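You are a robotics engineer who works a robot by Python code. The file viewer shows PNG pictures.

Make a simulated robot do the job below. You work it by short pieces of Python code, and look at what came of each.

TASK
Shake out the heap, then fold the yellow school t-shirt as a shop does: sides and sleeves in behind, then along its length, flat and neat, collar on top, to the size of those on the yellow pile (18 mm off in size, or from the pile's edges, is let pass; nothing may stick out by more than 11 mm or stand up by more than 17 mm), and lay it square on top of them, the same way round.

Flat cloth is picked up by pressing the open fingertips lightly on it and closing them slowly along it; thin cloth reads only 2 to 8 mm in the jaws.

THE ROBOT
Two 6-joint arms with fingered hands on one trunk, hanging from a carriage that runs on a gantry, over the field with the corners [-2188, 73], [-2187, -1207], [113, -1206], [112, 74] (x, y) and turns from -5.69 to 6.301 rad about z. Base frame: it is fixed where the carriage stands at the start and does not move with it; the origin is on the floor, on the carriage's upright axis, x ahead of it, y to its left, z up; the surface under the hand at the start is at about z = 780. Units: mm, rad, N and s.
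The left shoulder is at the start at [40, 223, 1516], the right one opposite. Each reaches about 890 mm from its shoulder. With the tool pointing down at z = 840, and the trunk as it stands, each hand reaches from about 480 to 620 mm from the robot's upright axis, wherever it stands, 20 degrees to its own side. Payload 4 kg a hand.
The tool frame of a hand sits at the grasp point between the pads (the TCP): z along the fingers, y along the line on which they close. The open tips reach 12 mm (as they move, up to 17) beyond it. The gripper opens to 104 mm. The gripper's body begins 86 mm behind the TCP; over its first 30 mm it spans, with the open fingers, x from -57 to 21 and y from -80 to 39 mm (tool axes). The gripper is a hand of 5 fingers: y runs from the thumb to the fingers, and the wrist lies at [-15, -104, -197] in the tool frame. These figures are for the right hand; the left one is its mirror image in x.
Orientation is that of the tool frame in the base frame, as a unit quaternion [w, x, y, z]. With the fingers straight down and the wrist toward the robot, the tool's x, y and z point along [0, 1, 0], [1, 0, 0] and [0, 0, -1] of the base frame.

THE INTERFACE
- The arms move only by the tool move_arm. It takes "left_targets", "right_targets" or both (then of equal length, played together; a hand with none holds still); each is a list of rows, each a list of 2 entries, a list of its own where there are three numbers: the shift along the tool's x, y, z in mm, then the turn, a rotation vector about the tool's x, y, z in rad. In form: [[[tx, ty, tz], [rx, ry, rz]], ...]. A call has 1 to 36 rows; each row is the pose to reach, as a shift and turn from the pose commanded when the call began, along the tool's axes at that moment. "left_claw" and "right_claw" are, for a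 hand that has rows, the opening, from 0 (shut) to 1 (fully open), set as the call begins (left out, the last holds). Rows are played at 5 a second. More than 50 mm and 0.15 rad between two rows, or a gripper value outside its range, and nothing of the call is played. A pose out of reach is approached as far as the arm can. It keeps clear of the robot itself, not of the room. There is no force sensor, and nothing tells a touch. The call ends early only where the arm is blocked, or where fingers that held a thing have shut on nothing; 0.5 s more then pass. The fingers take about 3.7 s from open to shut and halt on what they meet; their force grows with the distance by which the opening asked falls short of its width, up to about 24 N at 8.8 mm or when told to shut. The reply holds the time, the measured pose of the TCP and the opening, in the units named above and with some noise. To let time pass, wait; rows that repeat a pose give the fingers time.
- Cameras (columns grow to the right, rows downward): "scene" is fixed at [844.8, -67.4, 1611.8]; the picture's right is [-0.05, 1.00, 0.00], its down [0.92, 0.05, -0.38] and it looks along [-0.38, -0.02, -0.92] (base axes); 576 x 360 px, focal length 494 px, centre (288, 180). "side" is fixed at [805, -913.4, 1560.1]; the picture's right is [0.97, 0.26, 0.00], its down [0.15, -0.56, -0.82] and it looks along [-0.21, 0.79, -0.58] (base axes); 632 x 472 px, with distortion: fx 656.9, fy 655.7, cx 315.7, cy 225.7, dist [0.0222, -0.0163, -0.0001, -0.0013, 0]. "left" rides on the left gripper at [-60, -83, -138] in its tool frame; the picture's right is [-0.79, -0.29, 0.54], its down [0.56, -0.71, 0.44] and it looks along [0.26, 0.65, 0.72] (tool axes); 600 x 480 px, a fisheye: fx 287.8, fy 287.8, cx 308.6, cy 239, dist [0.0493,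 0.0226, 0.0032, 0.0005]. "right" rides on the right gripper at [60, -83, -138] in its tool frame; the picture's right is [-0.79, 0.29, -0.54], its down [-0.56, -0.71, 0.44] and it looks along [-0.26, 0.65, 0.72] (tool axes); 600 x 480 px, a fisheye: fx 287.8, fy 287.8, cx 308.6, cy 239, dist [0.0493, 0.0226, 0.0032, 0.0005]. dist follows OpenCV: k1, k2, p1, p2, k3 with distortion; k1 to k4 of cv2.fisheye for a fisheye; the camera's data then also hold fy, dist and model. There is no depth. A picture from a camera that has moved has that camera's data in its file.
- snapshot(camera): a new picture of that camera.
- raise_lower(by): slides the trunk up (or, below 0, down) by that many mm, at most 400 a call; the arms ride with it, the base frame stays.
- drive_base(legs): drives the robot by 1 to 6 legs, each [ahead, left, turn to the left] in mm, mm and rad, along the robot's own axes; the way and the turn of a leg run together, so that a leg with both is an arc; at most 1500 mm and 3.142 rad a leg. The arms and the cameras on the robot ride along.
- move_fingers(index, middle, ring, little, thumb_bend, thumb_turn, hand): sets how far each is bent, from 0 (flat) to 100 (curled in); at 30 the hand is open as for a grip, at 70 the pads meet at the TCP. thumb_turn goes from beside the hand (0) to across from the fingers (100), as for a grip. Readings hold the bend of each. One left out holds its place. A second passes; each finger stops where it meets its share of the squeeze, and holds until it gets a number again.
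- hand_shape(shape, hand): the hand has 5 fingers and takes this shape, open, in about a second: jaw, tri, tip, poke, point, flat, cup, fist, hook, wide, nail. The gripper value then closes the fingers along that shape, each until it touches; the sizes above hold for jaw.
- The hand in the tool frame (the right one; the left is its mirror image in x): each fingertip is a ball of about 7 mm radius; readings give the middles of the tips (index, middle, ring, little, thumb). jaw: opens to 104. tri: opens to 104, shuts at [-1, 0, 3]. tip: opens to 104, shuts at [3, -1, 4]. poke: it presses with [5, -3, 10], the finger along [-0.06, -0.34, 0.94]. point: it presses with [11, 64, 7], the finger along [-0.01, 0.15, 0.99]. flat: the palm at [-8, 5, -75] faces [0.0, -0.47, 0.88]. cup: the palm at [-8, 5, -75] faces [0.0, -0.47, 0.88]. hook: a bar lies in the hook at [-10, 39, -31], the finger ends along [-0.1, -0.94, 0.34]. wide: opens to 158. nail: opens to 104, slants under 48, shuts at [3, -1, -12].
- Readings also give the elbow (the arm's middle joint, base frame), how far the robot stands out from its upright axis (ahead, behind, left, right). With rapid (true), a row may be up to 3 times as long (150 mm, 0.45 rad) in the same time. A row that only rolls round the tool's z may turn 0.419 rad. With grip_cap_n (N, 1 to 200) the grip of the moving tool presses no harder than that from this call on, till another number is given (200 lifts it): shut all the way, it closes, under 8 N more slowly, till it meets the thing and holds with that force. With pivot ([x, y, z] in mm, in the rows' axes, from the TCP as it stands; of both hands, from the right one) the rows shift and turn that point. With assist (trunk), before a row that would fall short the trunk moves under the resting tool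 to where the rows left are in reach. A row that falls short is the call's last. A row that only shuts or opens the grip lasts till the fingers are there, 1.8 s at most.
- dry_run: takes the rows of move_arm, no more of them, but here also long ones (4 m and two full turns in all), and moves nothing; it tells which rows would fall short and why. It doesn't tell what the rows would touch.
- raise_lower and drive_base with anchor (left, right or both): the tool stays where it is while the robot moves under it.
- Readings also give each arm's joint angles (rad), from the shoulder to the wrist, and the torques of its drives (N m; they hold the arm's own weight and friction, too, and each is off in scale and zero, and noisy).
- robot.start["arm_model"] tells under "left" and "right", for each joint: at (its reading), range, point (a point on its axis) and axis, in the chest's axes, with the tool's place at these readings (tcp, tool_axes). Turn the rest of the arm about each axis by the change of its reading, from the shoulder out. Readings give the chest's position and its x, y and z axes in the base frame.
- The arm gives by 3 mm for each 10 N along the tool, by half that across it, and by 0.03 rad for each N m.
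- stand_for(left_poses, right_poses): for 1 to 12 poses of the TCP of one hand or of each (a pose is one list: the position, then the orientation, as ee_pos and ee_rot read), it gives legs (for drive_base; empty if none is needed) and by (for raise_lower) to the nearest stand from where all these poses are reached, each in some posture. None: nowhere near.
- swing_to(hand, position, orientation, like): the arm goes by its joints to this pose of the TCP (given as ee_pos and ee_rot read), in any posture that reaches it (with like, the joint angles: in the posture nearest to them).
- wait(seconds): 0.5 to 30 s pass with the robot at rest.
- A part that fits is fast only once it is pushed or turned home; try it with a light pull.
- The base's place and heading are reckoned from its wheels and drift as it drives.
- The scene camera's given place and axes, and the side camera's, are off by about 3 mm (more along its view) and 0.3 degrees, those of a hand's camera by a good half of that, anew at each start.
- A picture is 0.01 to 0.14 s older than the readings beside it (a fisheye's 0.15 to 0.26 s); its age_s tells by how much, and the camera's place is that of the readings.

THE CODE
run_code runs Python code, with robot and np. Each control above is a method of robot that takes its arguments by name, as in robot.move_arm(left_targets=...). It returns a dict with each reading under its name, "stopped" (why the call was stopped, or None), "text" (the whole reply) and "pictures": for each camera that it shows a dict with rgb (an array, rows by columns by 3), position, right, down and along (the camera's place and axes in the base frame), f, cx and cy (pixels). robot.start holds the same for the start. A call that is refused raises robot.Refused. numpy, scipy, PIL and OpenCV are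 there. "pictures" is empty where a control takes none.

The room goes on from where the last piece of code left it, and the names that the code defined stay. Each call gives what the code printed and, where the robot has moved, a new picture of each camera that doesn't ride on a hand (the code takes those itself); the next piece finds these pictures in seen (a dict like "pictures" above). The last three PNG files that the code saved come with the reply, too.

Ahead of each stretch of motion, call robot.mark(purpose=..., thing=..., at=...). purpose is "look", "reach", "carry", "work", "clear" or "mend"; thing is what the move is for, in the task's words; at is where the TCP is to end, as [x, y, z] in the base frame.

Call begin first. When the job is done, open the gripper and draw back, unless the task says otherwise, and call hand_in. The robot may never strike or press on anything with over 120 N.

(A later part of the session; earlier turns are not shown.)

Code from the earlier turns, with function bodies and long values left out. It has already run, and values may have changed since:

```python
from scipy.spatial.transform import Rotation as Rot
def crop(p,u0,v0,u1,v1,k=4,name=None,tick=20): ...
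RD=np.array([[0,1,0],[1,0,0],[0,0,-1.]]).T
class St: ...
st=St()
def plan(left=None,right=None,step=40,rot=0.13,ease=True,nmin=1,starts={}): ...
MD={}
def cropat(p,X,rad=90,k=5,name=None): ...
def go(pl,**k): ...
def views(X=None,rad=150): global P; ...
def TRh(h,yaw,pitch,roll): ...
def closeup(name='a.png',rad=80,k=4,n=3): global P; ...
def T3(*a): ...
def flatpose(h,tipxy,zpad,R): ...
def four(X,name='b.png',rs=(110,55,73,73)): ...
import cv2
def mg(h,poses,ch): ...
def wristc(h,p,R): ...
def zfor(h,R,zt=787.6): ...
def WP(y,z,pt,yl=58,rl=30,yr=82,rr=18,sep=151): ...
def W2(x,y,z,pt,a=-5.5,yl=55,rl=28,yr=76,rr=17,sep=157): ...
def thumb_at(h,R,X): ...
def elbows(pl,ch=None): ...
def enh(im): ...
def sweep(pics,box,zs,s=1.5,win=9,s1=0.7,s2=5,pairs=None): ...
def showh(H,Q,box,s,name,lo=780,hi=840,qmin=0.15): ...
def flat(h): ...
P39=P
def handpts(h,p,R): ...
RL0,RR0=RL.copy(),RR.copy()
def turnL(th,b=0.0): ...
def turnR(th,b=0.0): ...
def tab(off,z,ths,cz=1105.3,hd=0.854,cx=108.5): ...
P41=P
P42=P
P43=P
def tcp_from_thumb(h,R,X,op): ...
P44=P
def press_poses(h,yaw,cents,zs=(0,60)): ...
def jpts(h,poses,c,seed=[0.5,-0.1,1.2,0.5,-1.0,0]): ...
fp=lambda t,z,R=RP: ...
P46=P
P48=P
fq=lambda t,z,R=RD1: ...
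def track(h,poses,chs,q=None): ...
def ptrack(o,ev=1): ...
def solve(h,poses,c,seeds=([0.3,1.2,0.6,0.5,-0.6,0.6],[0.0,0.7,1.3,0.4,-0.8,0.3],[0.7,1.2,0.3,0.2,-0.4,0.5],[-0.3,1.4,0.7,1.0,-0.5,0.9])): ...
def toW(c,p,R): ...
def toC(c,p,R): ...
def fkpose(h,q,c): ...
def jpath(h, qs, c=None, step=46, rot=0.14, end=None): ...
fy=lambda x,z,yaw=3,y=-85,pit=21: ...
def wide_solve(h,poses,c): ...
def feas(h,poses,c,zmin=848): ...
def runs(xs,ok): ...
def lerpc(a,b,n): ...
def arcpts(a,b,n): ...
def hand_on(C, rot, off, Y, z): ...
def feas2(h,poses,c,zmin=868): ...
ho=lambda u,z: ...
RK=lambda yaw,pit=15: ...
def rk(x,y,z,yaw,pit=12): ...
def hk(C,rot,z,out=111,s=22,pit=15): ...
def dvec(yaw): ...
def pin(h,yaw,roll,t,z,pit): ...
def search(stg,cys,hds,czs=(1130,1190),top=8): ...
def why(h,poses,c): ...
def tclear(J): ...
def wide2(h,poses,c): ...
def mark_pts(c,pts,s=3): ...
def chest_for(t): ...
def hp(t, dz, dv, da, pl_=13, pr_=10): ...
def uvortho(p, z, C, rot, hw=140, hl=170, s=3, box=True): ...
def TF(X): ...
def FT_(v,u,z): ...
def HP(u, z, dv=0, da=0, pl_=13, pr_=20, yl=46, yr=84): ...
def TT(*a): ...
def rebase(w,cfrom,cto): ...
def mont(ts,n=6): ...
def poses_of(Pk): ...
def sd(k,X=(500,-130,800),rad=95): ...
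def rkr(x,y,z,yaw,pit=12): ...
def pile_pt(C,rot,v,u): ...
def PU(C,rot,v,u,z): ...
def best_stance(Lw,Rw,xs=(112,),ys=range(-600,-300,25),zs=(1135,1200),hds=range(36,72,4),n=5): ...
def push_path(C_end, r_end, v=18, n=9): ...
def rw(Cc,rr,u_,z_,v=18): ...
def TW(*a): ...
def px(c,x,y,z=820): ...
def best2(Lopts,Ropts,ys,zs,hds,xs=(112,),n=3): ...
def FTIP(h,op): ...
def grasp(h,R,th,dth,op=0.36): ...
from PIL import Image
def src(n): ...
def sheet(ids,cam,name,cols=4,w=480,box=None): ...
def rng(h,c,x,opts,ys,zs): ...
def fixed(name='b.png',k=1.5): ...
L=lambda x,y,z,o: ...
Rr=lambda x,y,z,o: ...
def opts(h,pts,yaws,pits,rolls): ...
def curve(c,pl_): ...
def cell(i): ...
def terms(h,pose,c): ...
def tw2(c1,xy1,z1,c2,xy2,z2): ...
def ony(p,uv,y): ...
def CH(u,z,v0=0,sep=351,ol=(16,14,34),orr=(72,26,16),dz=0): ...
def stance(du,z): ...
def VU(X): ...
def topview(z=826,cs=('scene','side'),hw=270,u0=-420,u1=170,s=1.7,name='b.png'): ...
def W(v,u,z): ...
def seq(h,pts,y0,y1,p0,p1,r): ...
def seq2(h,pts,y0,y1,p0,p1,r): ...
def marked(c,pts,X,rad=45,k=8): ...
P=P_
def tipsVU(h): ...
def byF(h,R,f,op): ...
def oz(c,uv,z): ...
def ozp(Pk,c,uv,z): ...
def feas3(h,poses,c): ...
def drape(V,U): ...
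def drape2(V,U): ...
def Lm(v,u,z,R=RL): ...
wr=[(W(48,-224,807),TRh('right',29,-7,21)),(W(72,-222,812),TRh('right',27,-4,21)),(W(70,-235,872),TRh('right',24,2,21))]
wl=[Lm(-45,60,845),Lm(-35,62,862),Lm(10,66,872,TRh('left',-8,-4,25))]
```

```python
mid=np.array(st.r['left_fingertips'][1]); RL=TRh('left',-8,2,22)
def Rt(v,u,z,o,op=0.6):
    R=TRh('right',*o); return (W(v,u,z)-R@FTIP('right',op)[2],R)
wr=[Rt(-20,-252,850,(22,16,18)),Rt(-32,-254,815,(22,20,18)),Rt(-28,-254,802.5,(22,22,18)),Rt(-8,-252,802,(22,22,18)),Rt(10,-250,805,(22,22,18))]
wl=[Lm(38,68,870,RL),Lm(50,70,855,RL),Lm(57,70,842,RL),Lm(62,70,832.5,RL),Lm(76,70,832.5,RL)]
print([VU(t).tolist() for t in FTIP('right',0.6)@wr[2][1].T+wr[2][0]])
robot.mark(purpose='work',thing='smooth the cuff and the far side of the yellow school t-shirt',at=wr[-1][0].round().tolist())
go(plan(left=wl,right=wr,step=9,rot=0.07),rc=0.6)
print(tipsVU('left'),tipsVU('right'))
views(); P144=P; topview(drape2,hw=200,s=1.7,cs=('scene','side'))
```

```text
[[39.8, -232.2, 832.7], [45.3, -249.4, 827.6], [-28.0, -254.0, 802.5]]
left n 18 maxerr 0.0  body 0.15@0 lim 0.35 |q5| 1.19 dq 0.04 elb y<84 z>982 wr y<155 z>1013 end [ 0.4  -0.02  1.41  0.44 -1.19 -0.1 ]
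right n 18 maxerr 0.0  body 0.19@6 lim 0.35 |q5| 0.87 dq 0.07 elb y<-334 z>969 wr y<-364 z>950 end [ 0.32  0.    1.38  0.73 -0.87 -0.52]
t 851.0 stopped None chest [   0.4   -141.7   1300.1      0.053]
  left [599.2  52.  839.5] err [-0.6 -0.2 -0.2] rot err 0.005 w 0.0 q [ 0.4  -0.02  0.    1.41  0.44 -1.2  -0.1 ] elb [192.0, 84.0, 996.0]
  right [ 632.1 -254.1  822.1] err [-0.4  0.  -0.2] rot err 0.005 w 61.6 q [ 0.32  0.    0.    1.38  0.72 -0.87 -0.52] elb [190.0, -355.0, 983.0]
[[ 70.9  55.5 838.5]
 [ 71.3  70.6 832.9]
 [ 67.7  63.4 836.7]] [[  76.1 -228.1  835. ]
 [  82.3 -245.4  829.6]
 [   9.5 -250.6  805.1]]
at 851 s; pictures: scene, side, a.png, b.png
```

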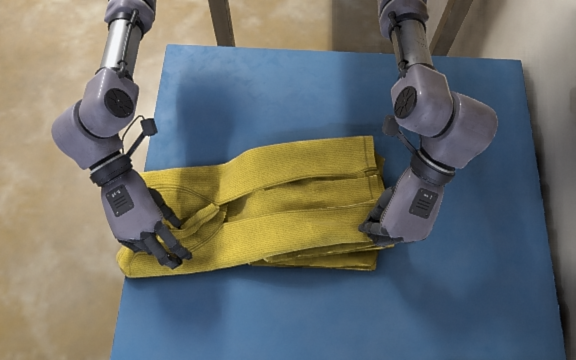

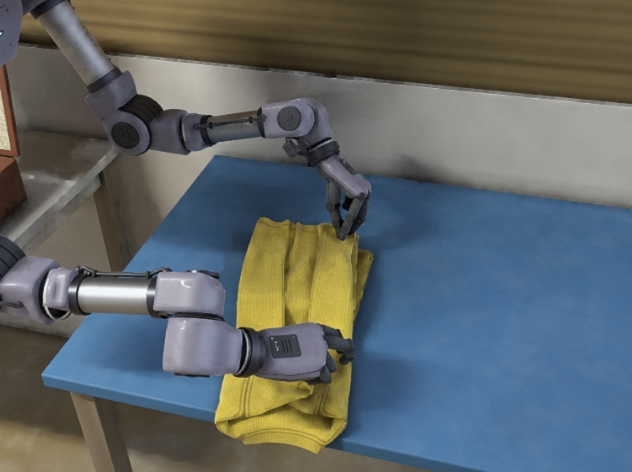

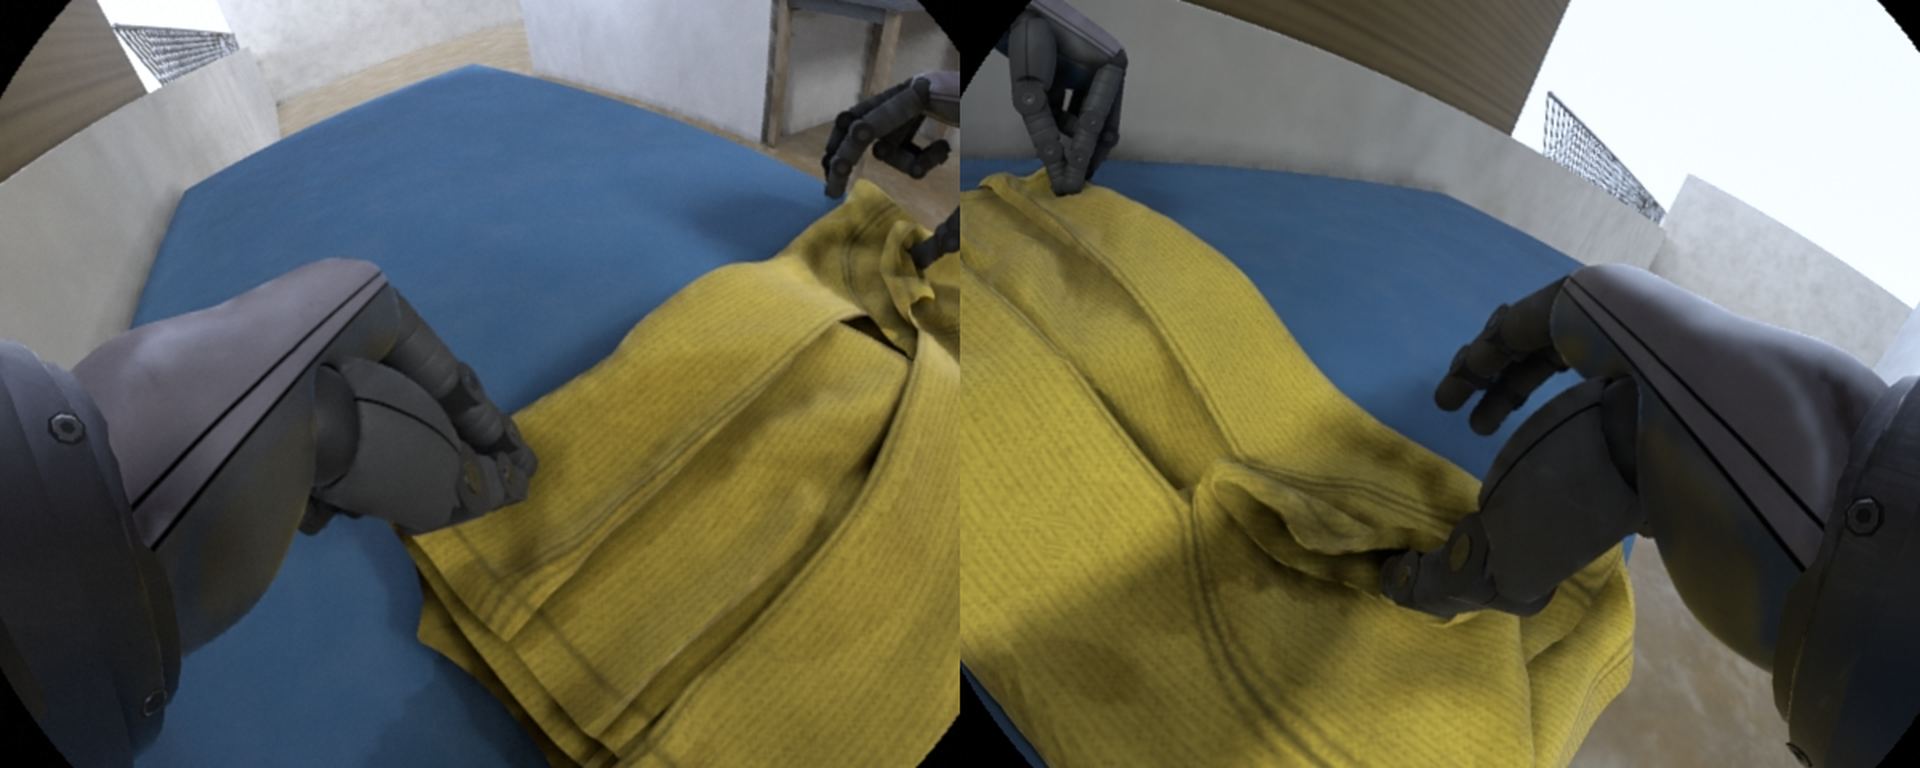

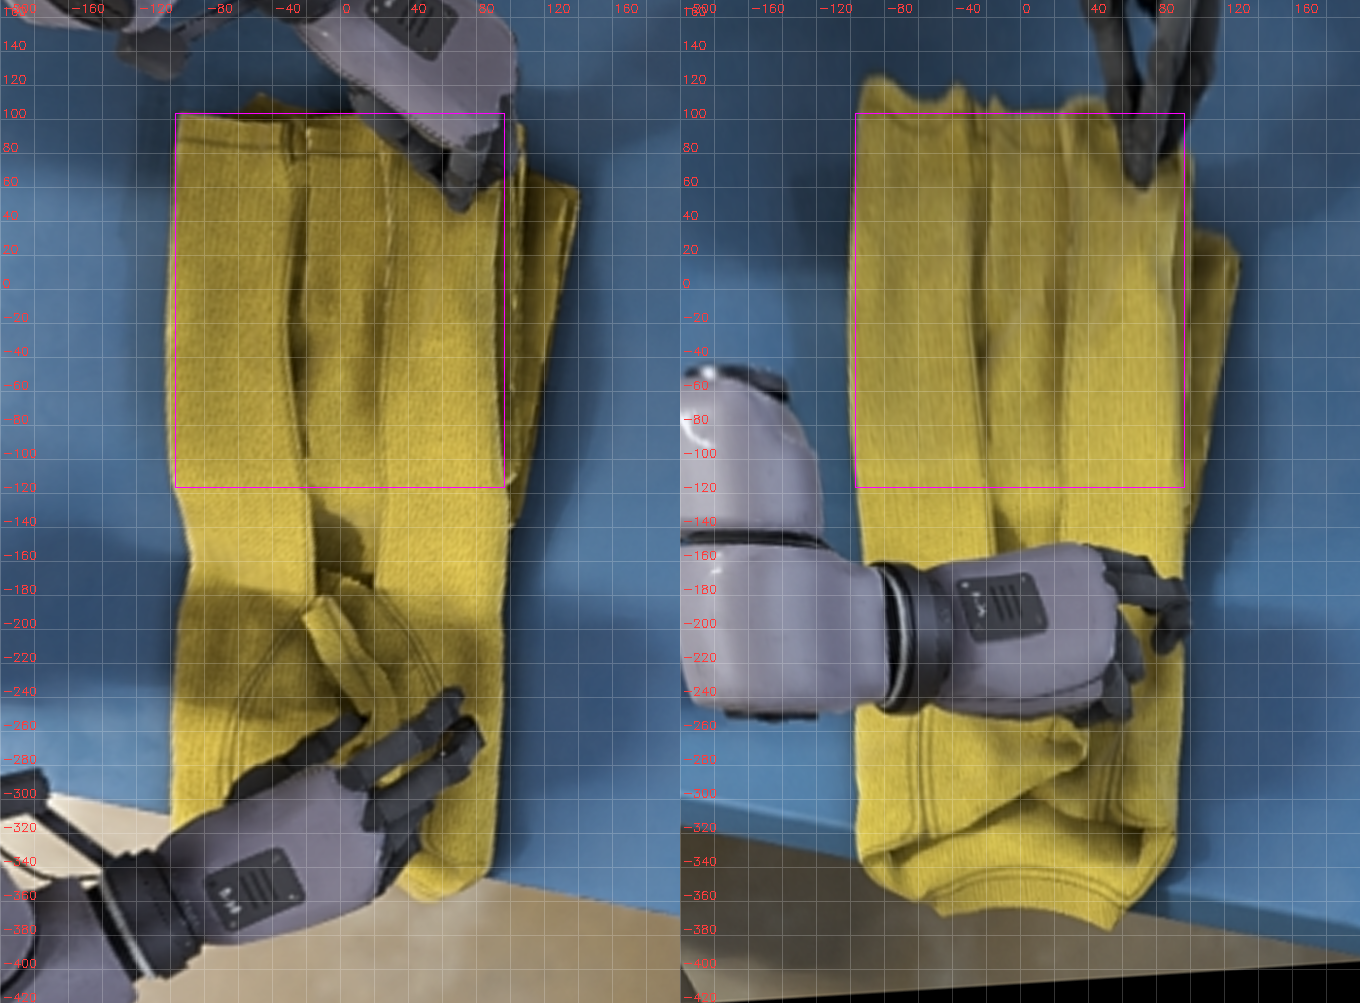

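```python
Image.fromarray(np.hstack([crop(P['right'],130,270,390,420,5)[:750],crop(P['left'],540,120,600,210,9)[:750]])).save('a.png')
```

```text
at 851 s; pictures: a.png
```

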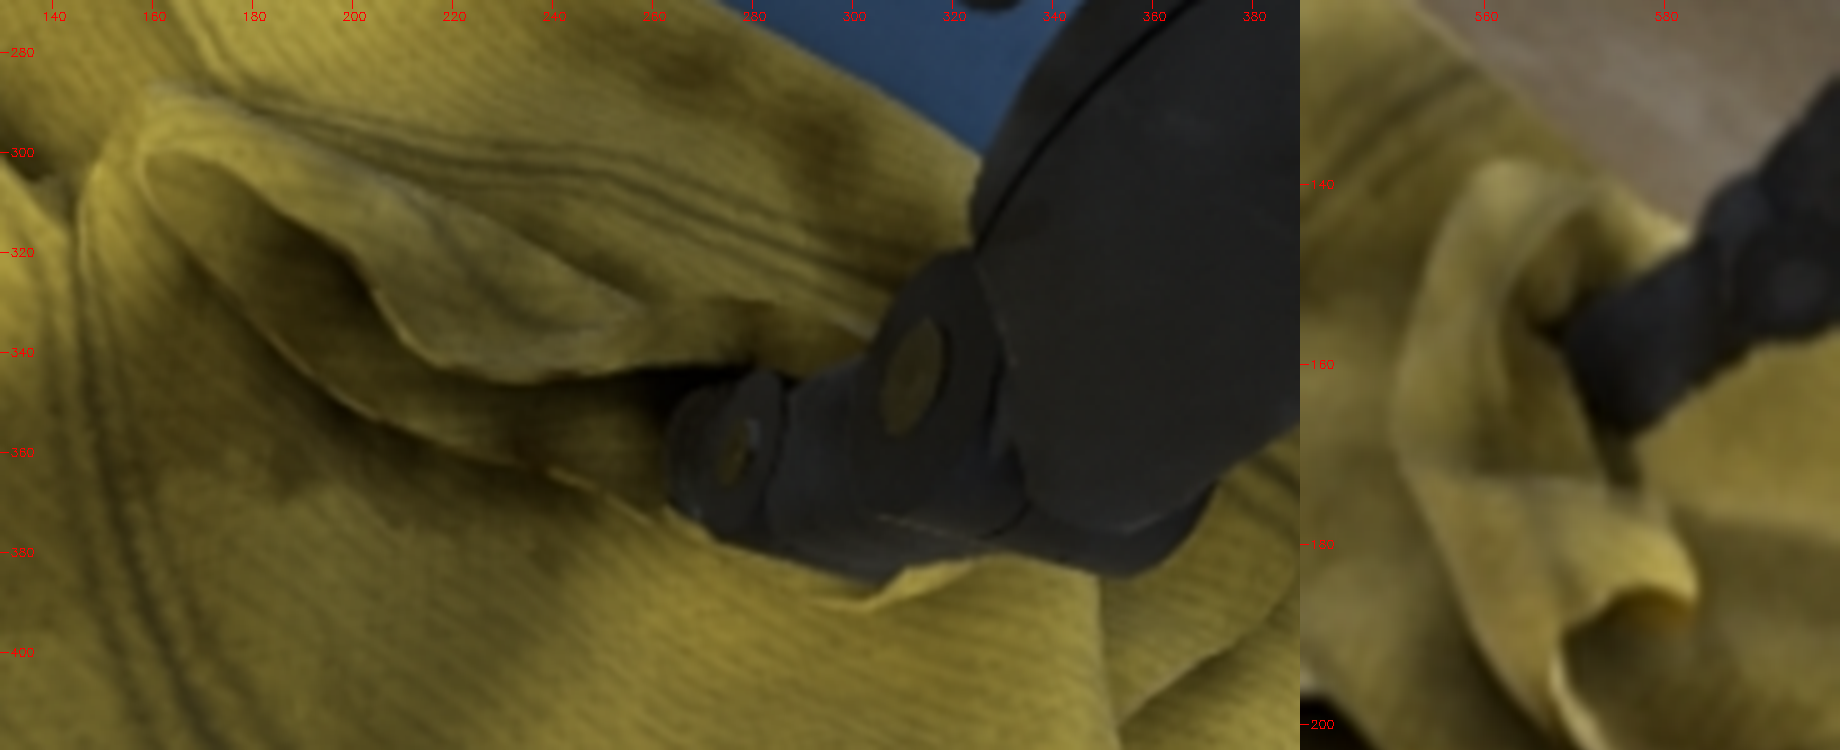

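```python
wr=[Rt(26,-248,810,(22,17,18)),Rt(46,-246,808,(22,13,18)),Rt(70,-243,805,(22,10,18)),Rt(82,-242,822,(22,10,18)),Rt(70,-245,870,(22,10,18))]
wl=[Lm(76,70,842,RL),Lm(70,70,862,RL),Lm(55,66,885,RL),Lm(40,62,900,RL),Lm(30,60,905,RL)]
go(plan(left=wl,right=wr,step=10,rot=0.07))
views(); P145=P; topview(drape2,hw=200,s=1.7,cs=('scene','side'))
```

```text
left n 16 maxerr 0.0  body 0.12@15 lim 0.32 |q5| 1.19 dq 0.04 elb y<84 z>984 wr y<155 z>1015 end [ 0.32 -0.09  1.76  0.35 -1.44  0.  ]
right n 16 maxerr 0.0  body 0.21@1 lim 0.34 |q5| 0.88 dq 0.08 elb y<-329 z>987 wr y<-352 z>958 end [ 0.63 -0.06  1.14  0.49 -1.08 -0.31]
t 856.9 stopped None chest [   0.5   -141.8   1300.       0.053]
  left [556.6  33.5 911.6] err [ 0.1 -0.1 -0.6] rot err 0.002 w 0.0 q [ 0.32 -0.09  0.    1.76  0.35 -1.44  0.  ] elb [167.0, 61.0, 984.0]
  right [ 692.1 -236.5  879.7] err [-1.   0.2 -0. ] rot err 0.006 w 61.6 q [ 0.62 -0.06  0.    1.15  0.49 -1.08 -0.31] elb [276.0, -330.0, 1039.0]
at 857 s; pictures: scene, side, a.png, b.png
```

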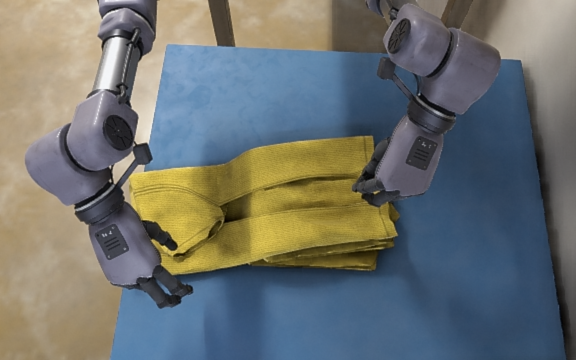

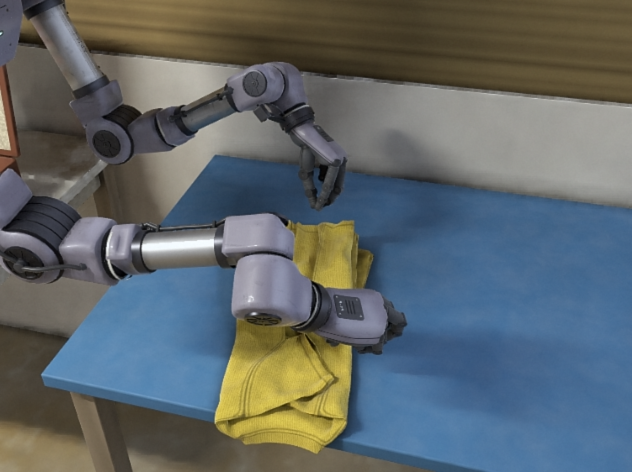

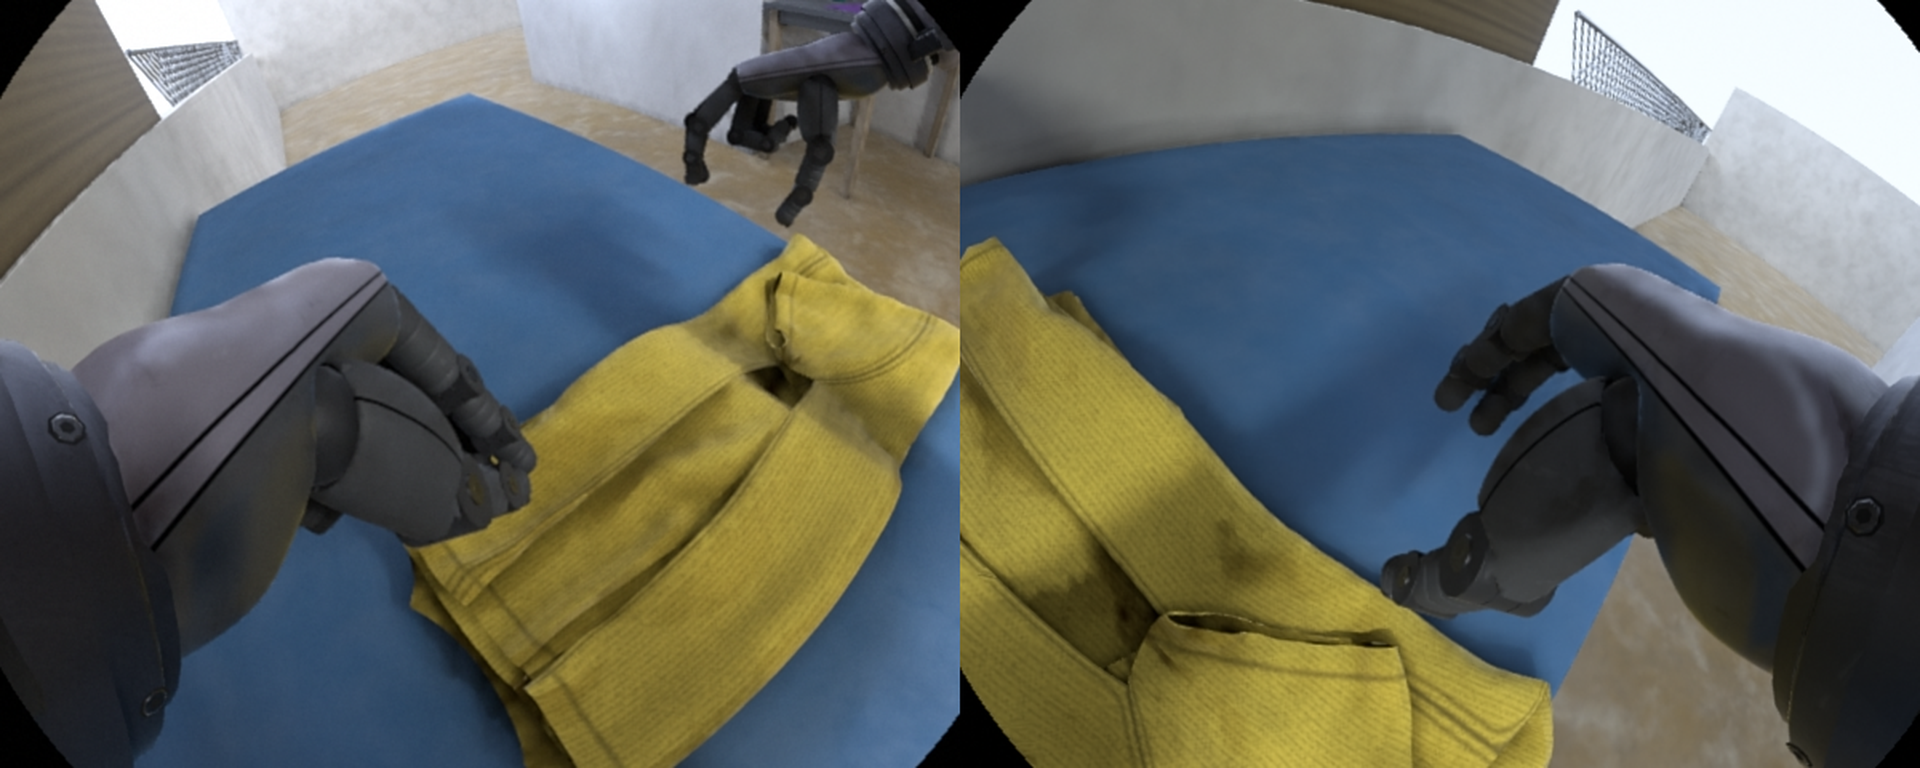

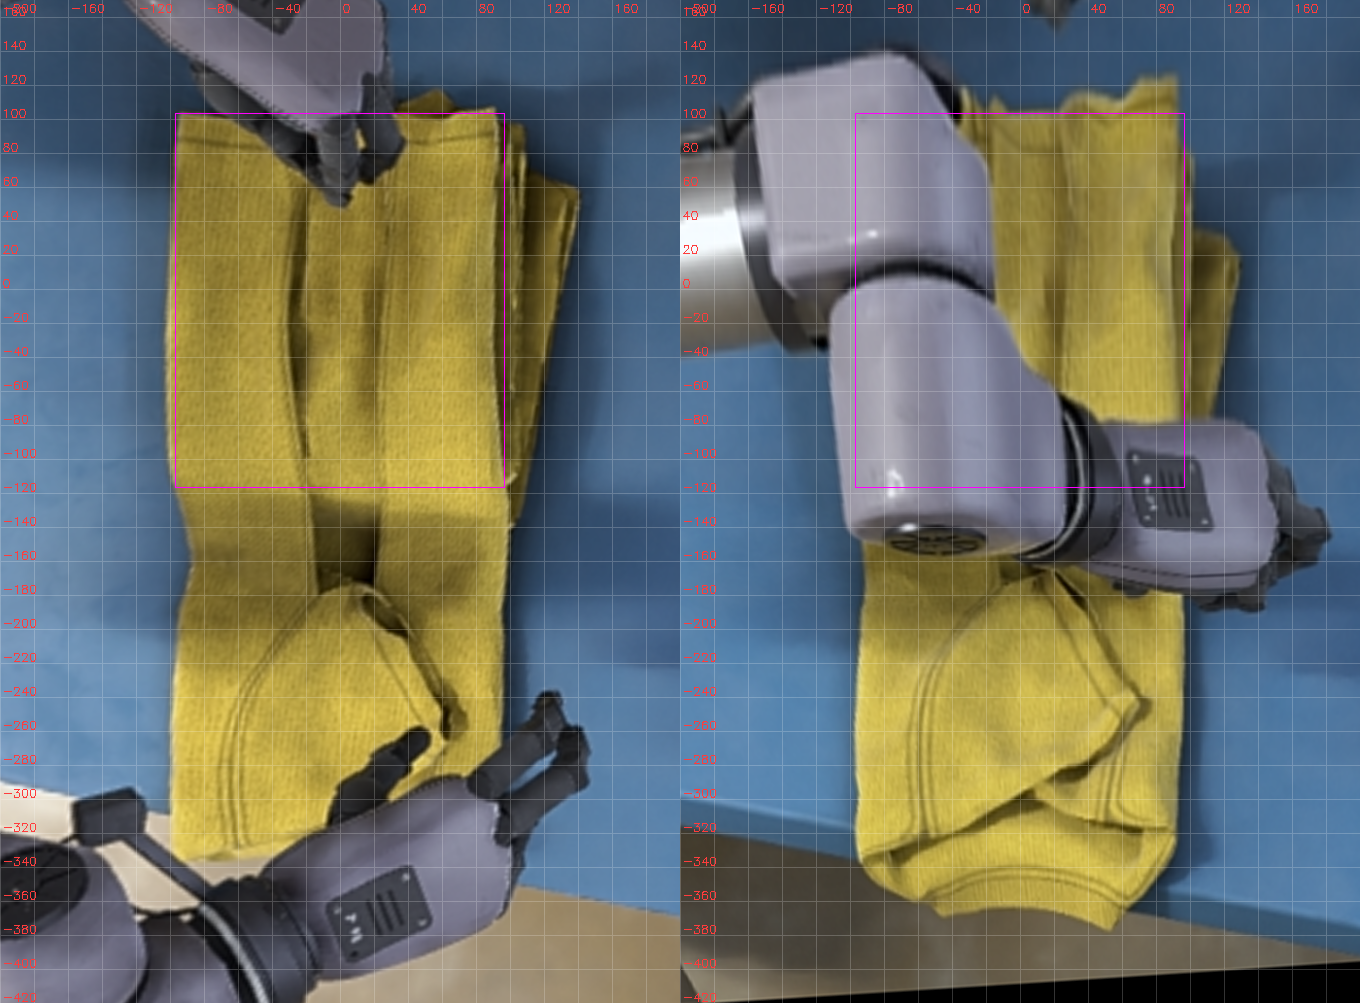

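```python
def rs(im,w,h): return cv2.resize(im,(w,h),interpolation=cv2.INTER_CUBIC)
rows=[]
for Pk in (P39,P41,P42,P48):
    rows.append(np.hstack([rs(Pk['scene']['rgb'],576,360),rs(Pk['side']['rgb'],482,360),rs(Pk['left']['rgb'],450,360),rs(Pk['right']['rgb'],450,360)]))
Image.fromarray(np.vstack(rows)).save('a.png')
```

```text
at 857 s; pictures: a.png
```

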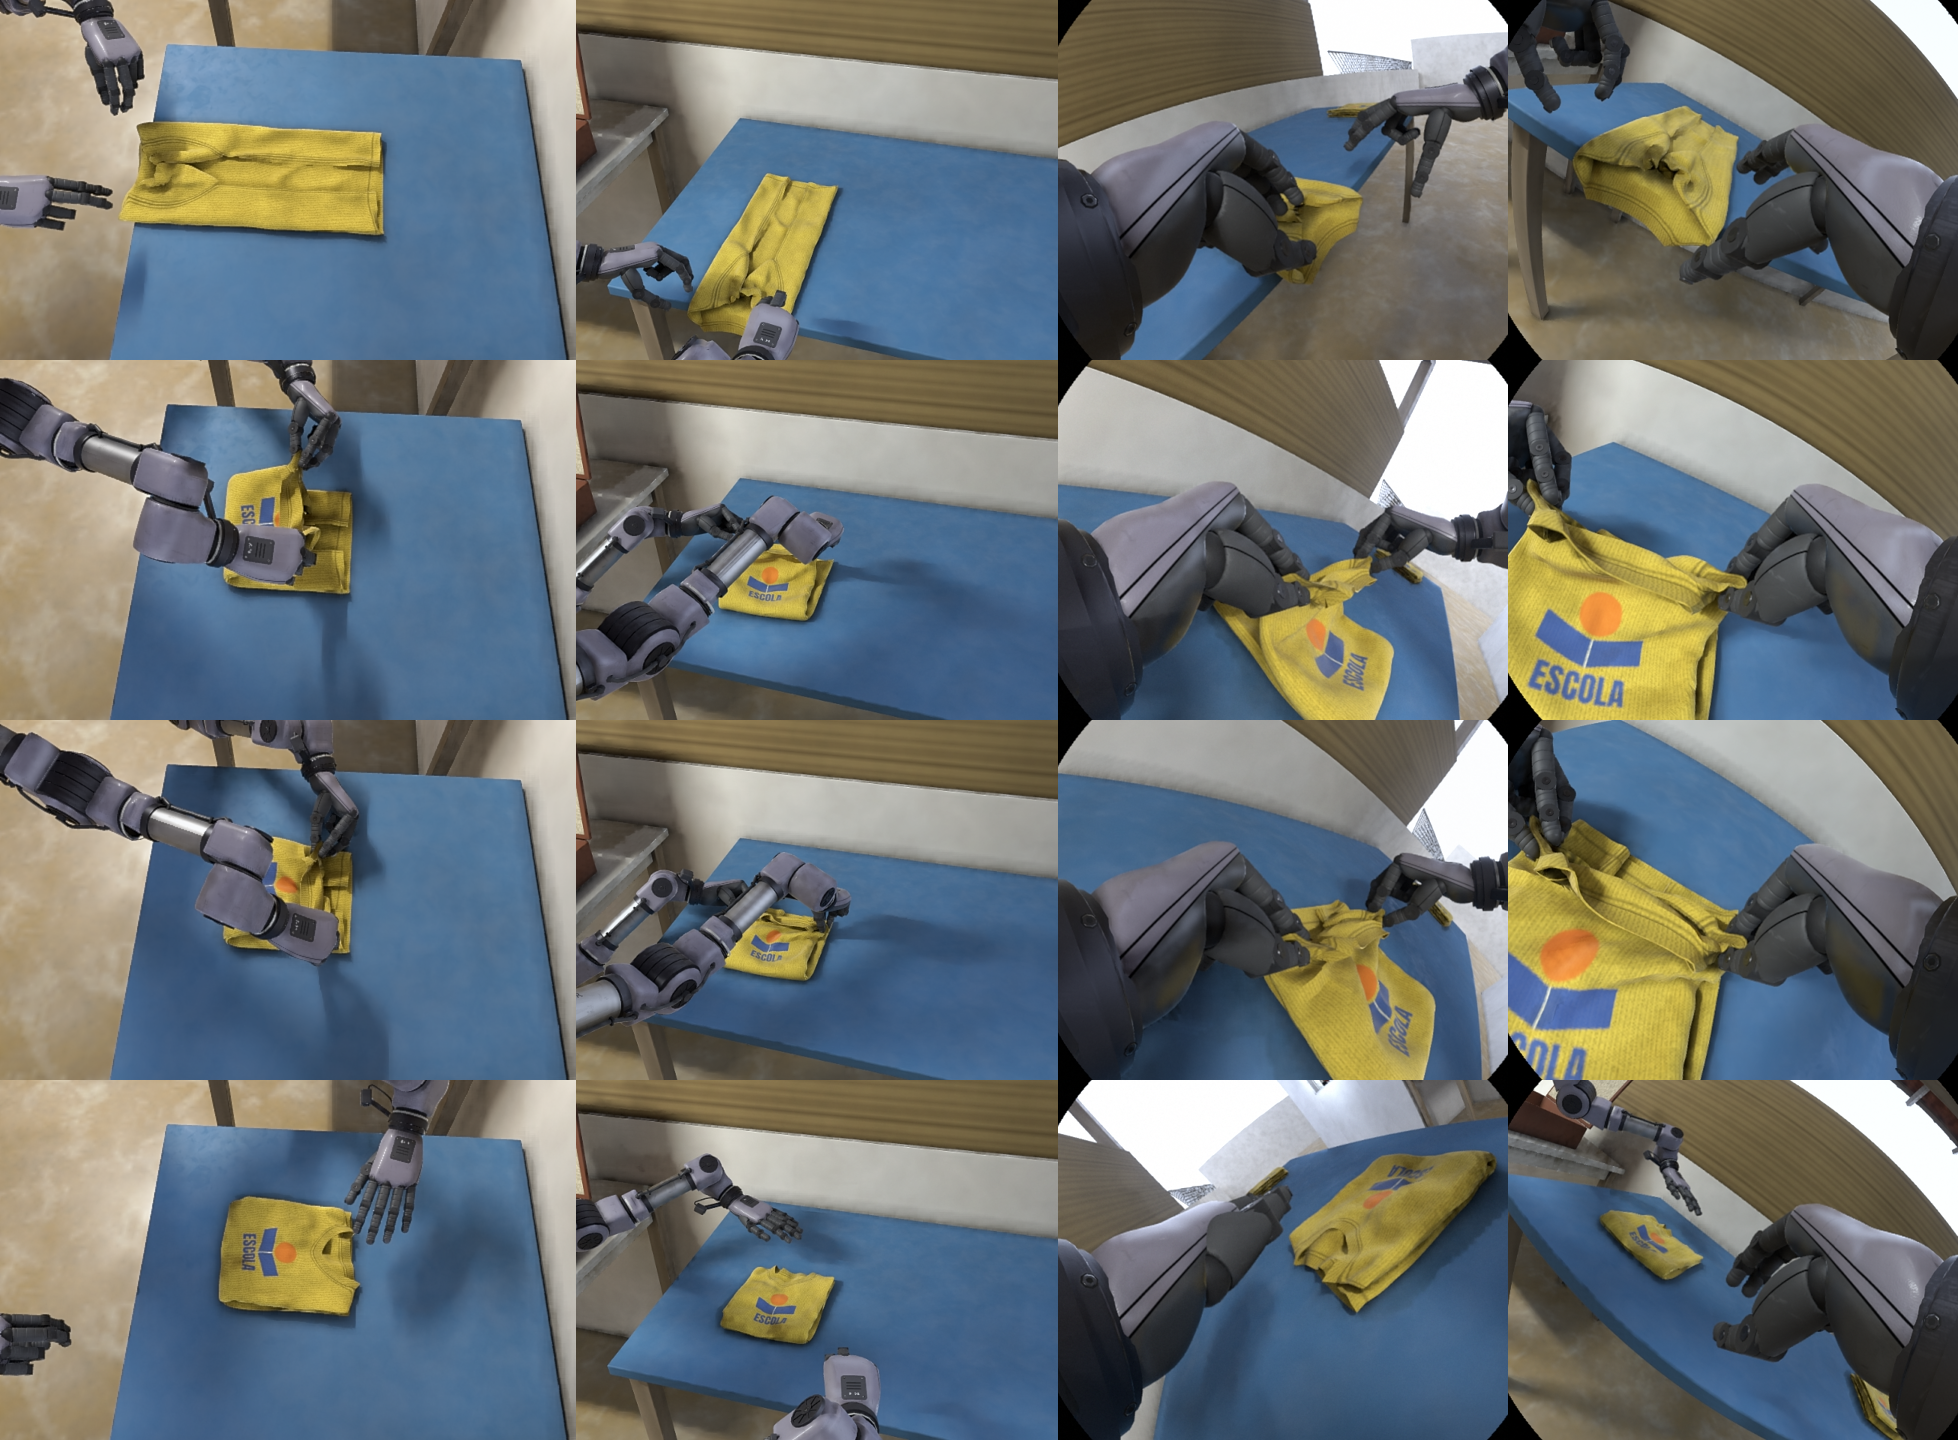

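```python
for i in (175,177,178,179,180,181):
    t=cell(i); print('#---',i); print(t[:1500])
print(RL0.round(2),RR0.round(2))
def ypr(h,R):
    e=Rot.from_matrix(R@RD.T).as_euler('ZYX',degrees=True); return np.array([e[0],-e[1],e[2]*(1 if h=='right' else -1)]).round(0)
print(ypr('left',RL0),ypr('right',RR0),ypr('left',turnL(33)),ypr('right',turnR(33,6)),ypr('left',turnL(60,-4)),ypr('right',turnR(54,2)))
print(MD['left']['lo'],MD['left']['hi']); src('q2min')
```

```text
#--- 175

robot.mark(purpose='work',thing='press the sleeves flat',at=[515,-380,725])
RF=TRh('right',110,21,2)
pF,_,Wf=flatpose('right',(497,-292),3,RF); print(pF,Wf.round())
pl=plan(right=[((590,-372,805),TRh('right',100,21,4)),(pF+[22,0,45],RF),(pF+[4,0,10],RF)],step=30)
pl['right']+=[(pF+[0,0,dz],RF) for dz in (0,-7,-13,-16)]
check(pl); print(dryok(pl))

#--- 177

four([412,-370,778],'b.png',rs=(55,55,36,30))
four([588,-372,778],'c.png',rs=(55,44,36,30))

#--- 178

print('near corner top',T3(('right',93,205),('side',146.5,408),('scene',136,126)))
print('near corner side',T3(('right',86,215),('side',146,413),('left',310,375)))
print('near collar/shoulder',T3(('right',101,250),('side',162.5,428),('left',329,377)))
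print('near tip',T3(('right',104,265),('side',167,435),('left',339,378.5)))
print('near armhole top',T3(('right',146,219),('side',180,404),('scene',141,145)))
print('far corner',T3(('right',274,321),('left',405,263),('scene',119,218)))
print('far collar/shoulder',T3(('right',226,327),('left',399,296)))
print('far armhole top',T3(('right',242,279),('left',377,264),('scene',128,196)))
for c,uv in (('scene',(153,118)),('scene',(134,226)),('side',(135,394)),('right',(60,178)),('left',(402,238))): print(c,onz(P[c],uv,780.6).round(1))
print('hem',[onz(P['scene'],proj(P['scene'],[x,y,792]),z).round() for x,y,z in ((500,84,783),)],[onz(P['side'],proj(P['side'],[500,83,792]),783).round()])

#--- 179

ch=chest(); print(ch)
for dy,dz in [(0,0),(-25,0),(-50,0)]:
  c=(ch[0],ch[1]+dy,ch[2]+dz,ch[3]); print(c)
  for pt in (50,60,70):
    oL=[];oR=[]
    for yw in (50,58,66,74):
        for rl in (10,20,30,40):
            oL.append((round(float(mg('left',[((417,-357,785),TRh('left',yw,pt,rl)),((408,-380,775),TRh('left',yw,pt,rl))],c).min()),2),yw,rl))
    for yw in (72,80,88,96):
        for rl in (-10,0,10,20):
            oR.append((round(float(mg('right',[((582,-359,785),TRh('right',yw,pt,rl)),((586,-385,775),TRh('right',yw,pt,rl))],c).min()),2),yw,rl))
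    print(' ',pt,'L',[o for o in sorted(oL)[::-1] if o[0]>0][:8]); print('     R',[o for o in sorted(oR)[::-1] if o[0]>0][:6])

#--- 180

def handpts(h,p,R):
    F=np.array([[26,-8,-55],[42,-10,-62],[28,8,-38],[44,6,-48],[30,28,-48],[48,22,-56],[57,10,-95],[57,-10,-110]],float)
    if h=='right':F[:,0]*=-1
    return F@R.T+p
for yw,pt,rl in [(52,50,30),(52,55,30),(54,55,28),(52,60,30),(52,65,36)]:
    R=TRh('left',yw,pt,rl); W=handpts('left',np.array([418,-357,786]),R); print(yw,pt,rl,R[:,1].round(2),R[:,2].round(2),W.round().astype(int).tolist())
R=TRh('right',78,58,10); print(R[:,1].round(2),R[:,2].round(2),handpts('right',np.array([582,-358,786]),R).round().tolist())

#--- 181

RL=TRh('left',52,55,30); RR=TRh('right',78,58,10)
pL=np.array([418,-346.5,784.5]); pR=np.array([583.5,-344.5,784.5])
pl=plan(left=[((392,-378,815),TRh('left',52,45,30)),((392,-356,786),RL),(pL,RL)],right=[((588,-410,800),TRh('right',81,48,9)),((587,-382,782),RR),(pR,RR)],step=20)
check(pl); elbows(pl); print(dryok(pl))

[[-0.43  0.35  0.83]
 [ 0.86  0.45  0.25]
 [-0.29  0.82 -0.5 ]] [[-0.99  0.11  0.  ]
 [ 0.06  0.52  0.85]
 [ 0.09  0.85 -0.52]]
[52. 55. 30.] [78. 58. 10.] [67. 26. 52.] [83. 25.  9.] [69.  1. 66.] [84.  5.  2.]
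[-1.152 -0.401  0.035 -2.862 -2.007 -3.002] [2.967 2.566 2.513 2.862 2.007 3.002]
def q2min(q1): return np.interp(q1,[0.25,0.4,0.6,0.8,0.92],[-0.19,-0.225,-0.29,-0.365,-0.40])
at 857 s; pictures: none, as the robot has not moved
```

```python
rows=[]
for Pk in (P43,P44,P46,P48):
    rows.append(np.vstack([cropat(Pk['scene'],np.array([500,-70,800.]),80,3),cropat(Pk['side'],np.array([500,-70,800.]),80,3)]))
Image.fromarray(np.hstack(rows)).save('a.png')
Image.fromarray(np.hstack([crop(P['side'],200,385,370,465,7)])).save('b.png')
Image.fromarray(np.hstack([crop(P['left'],470,130,600,260,6),crop(P['right'],280,400,400,480,8)[np.minimum(np.arange(780),639)]])).save('c.png')
```

```text
at 857 s; pictures: a.png, b.png, c.png
```

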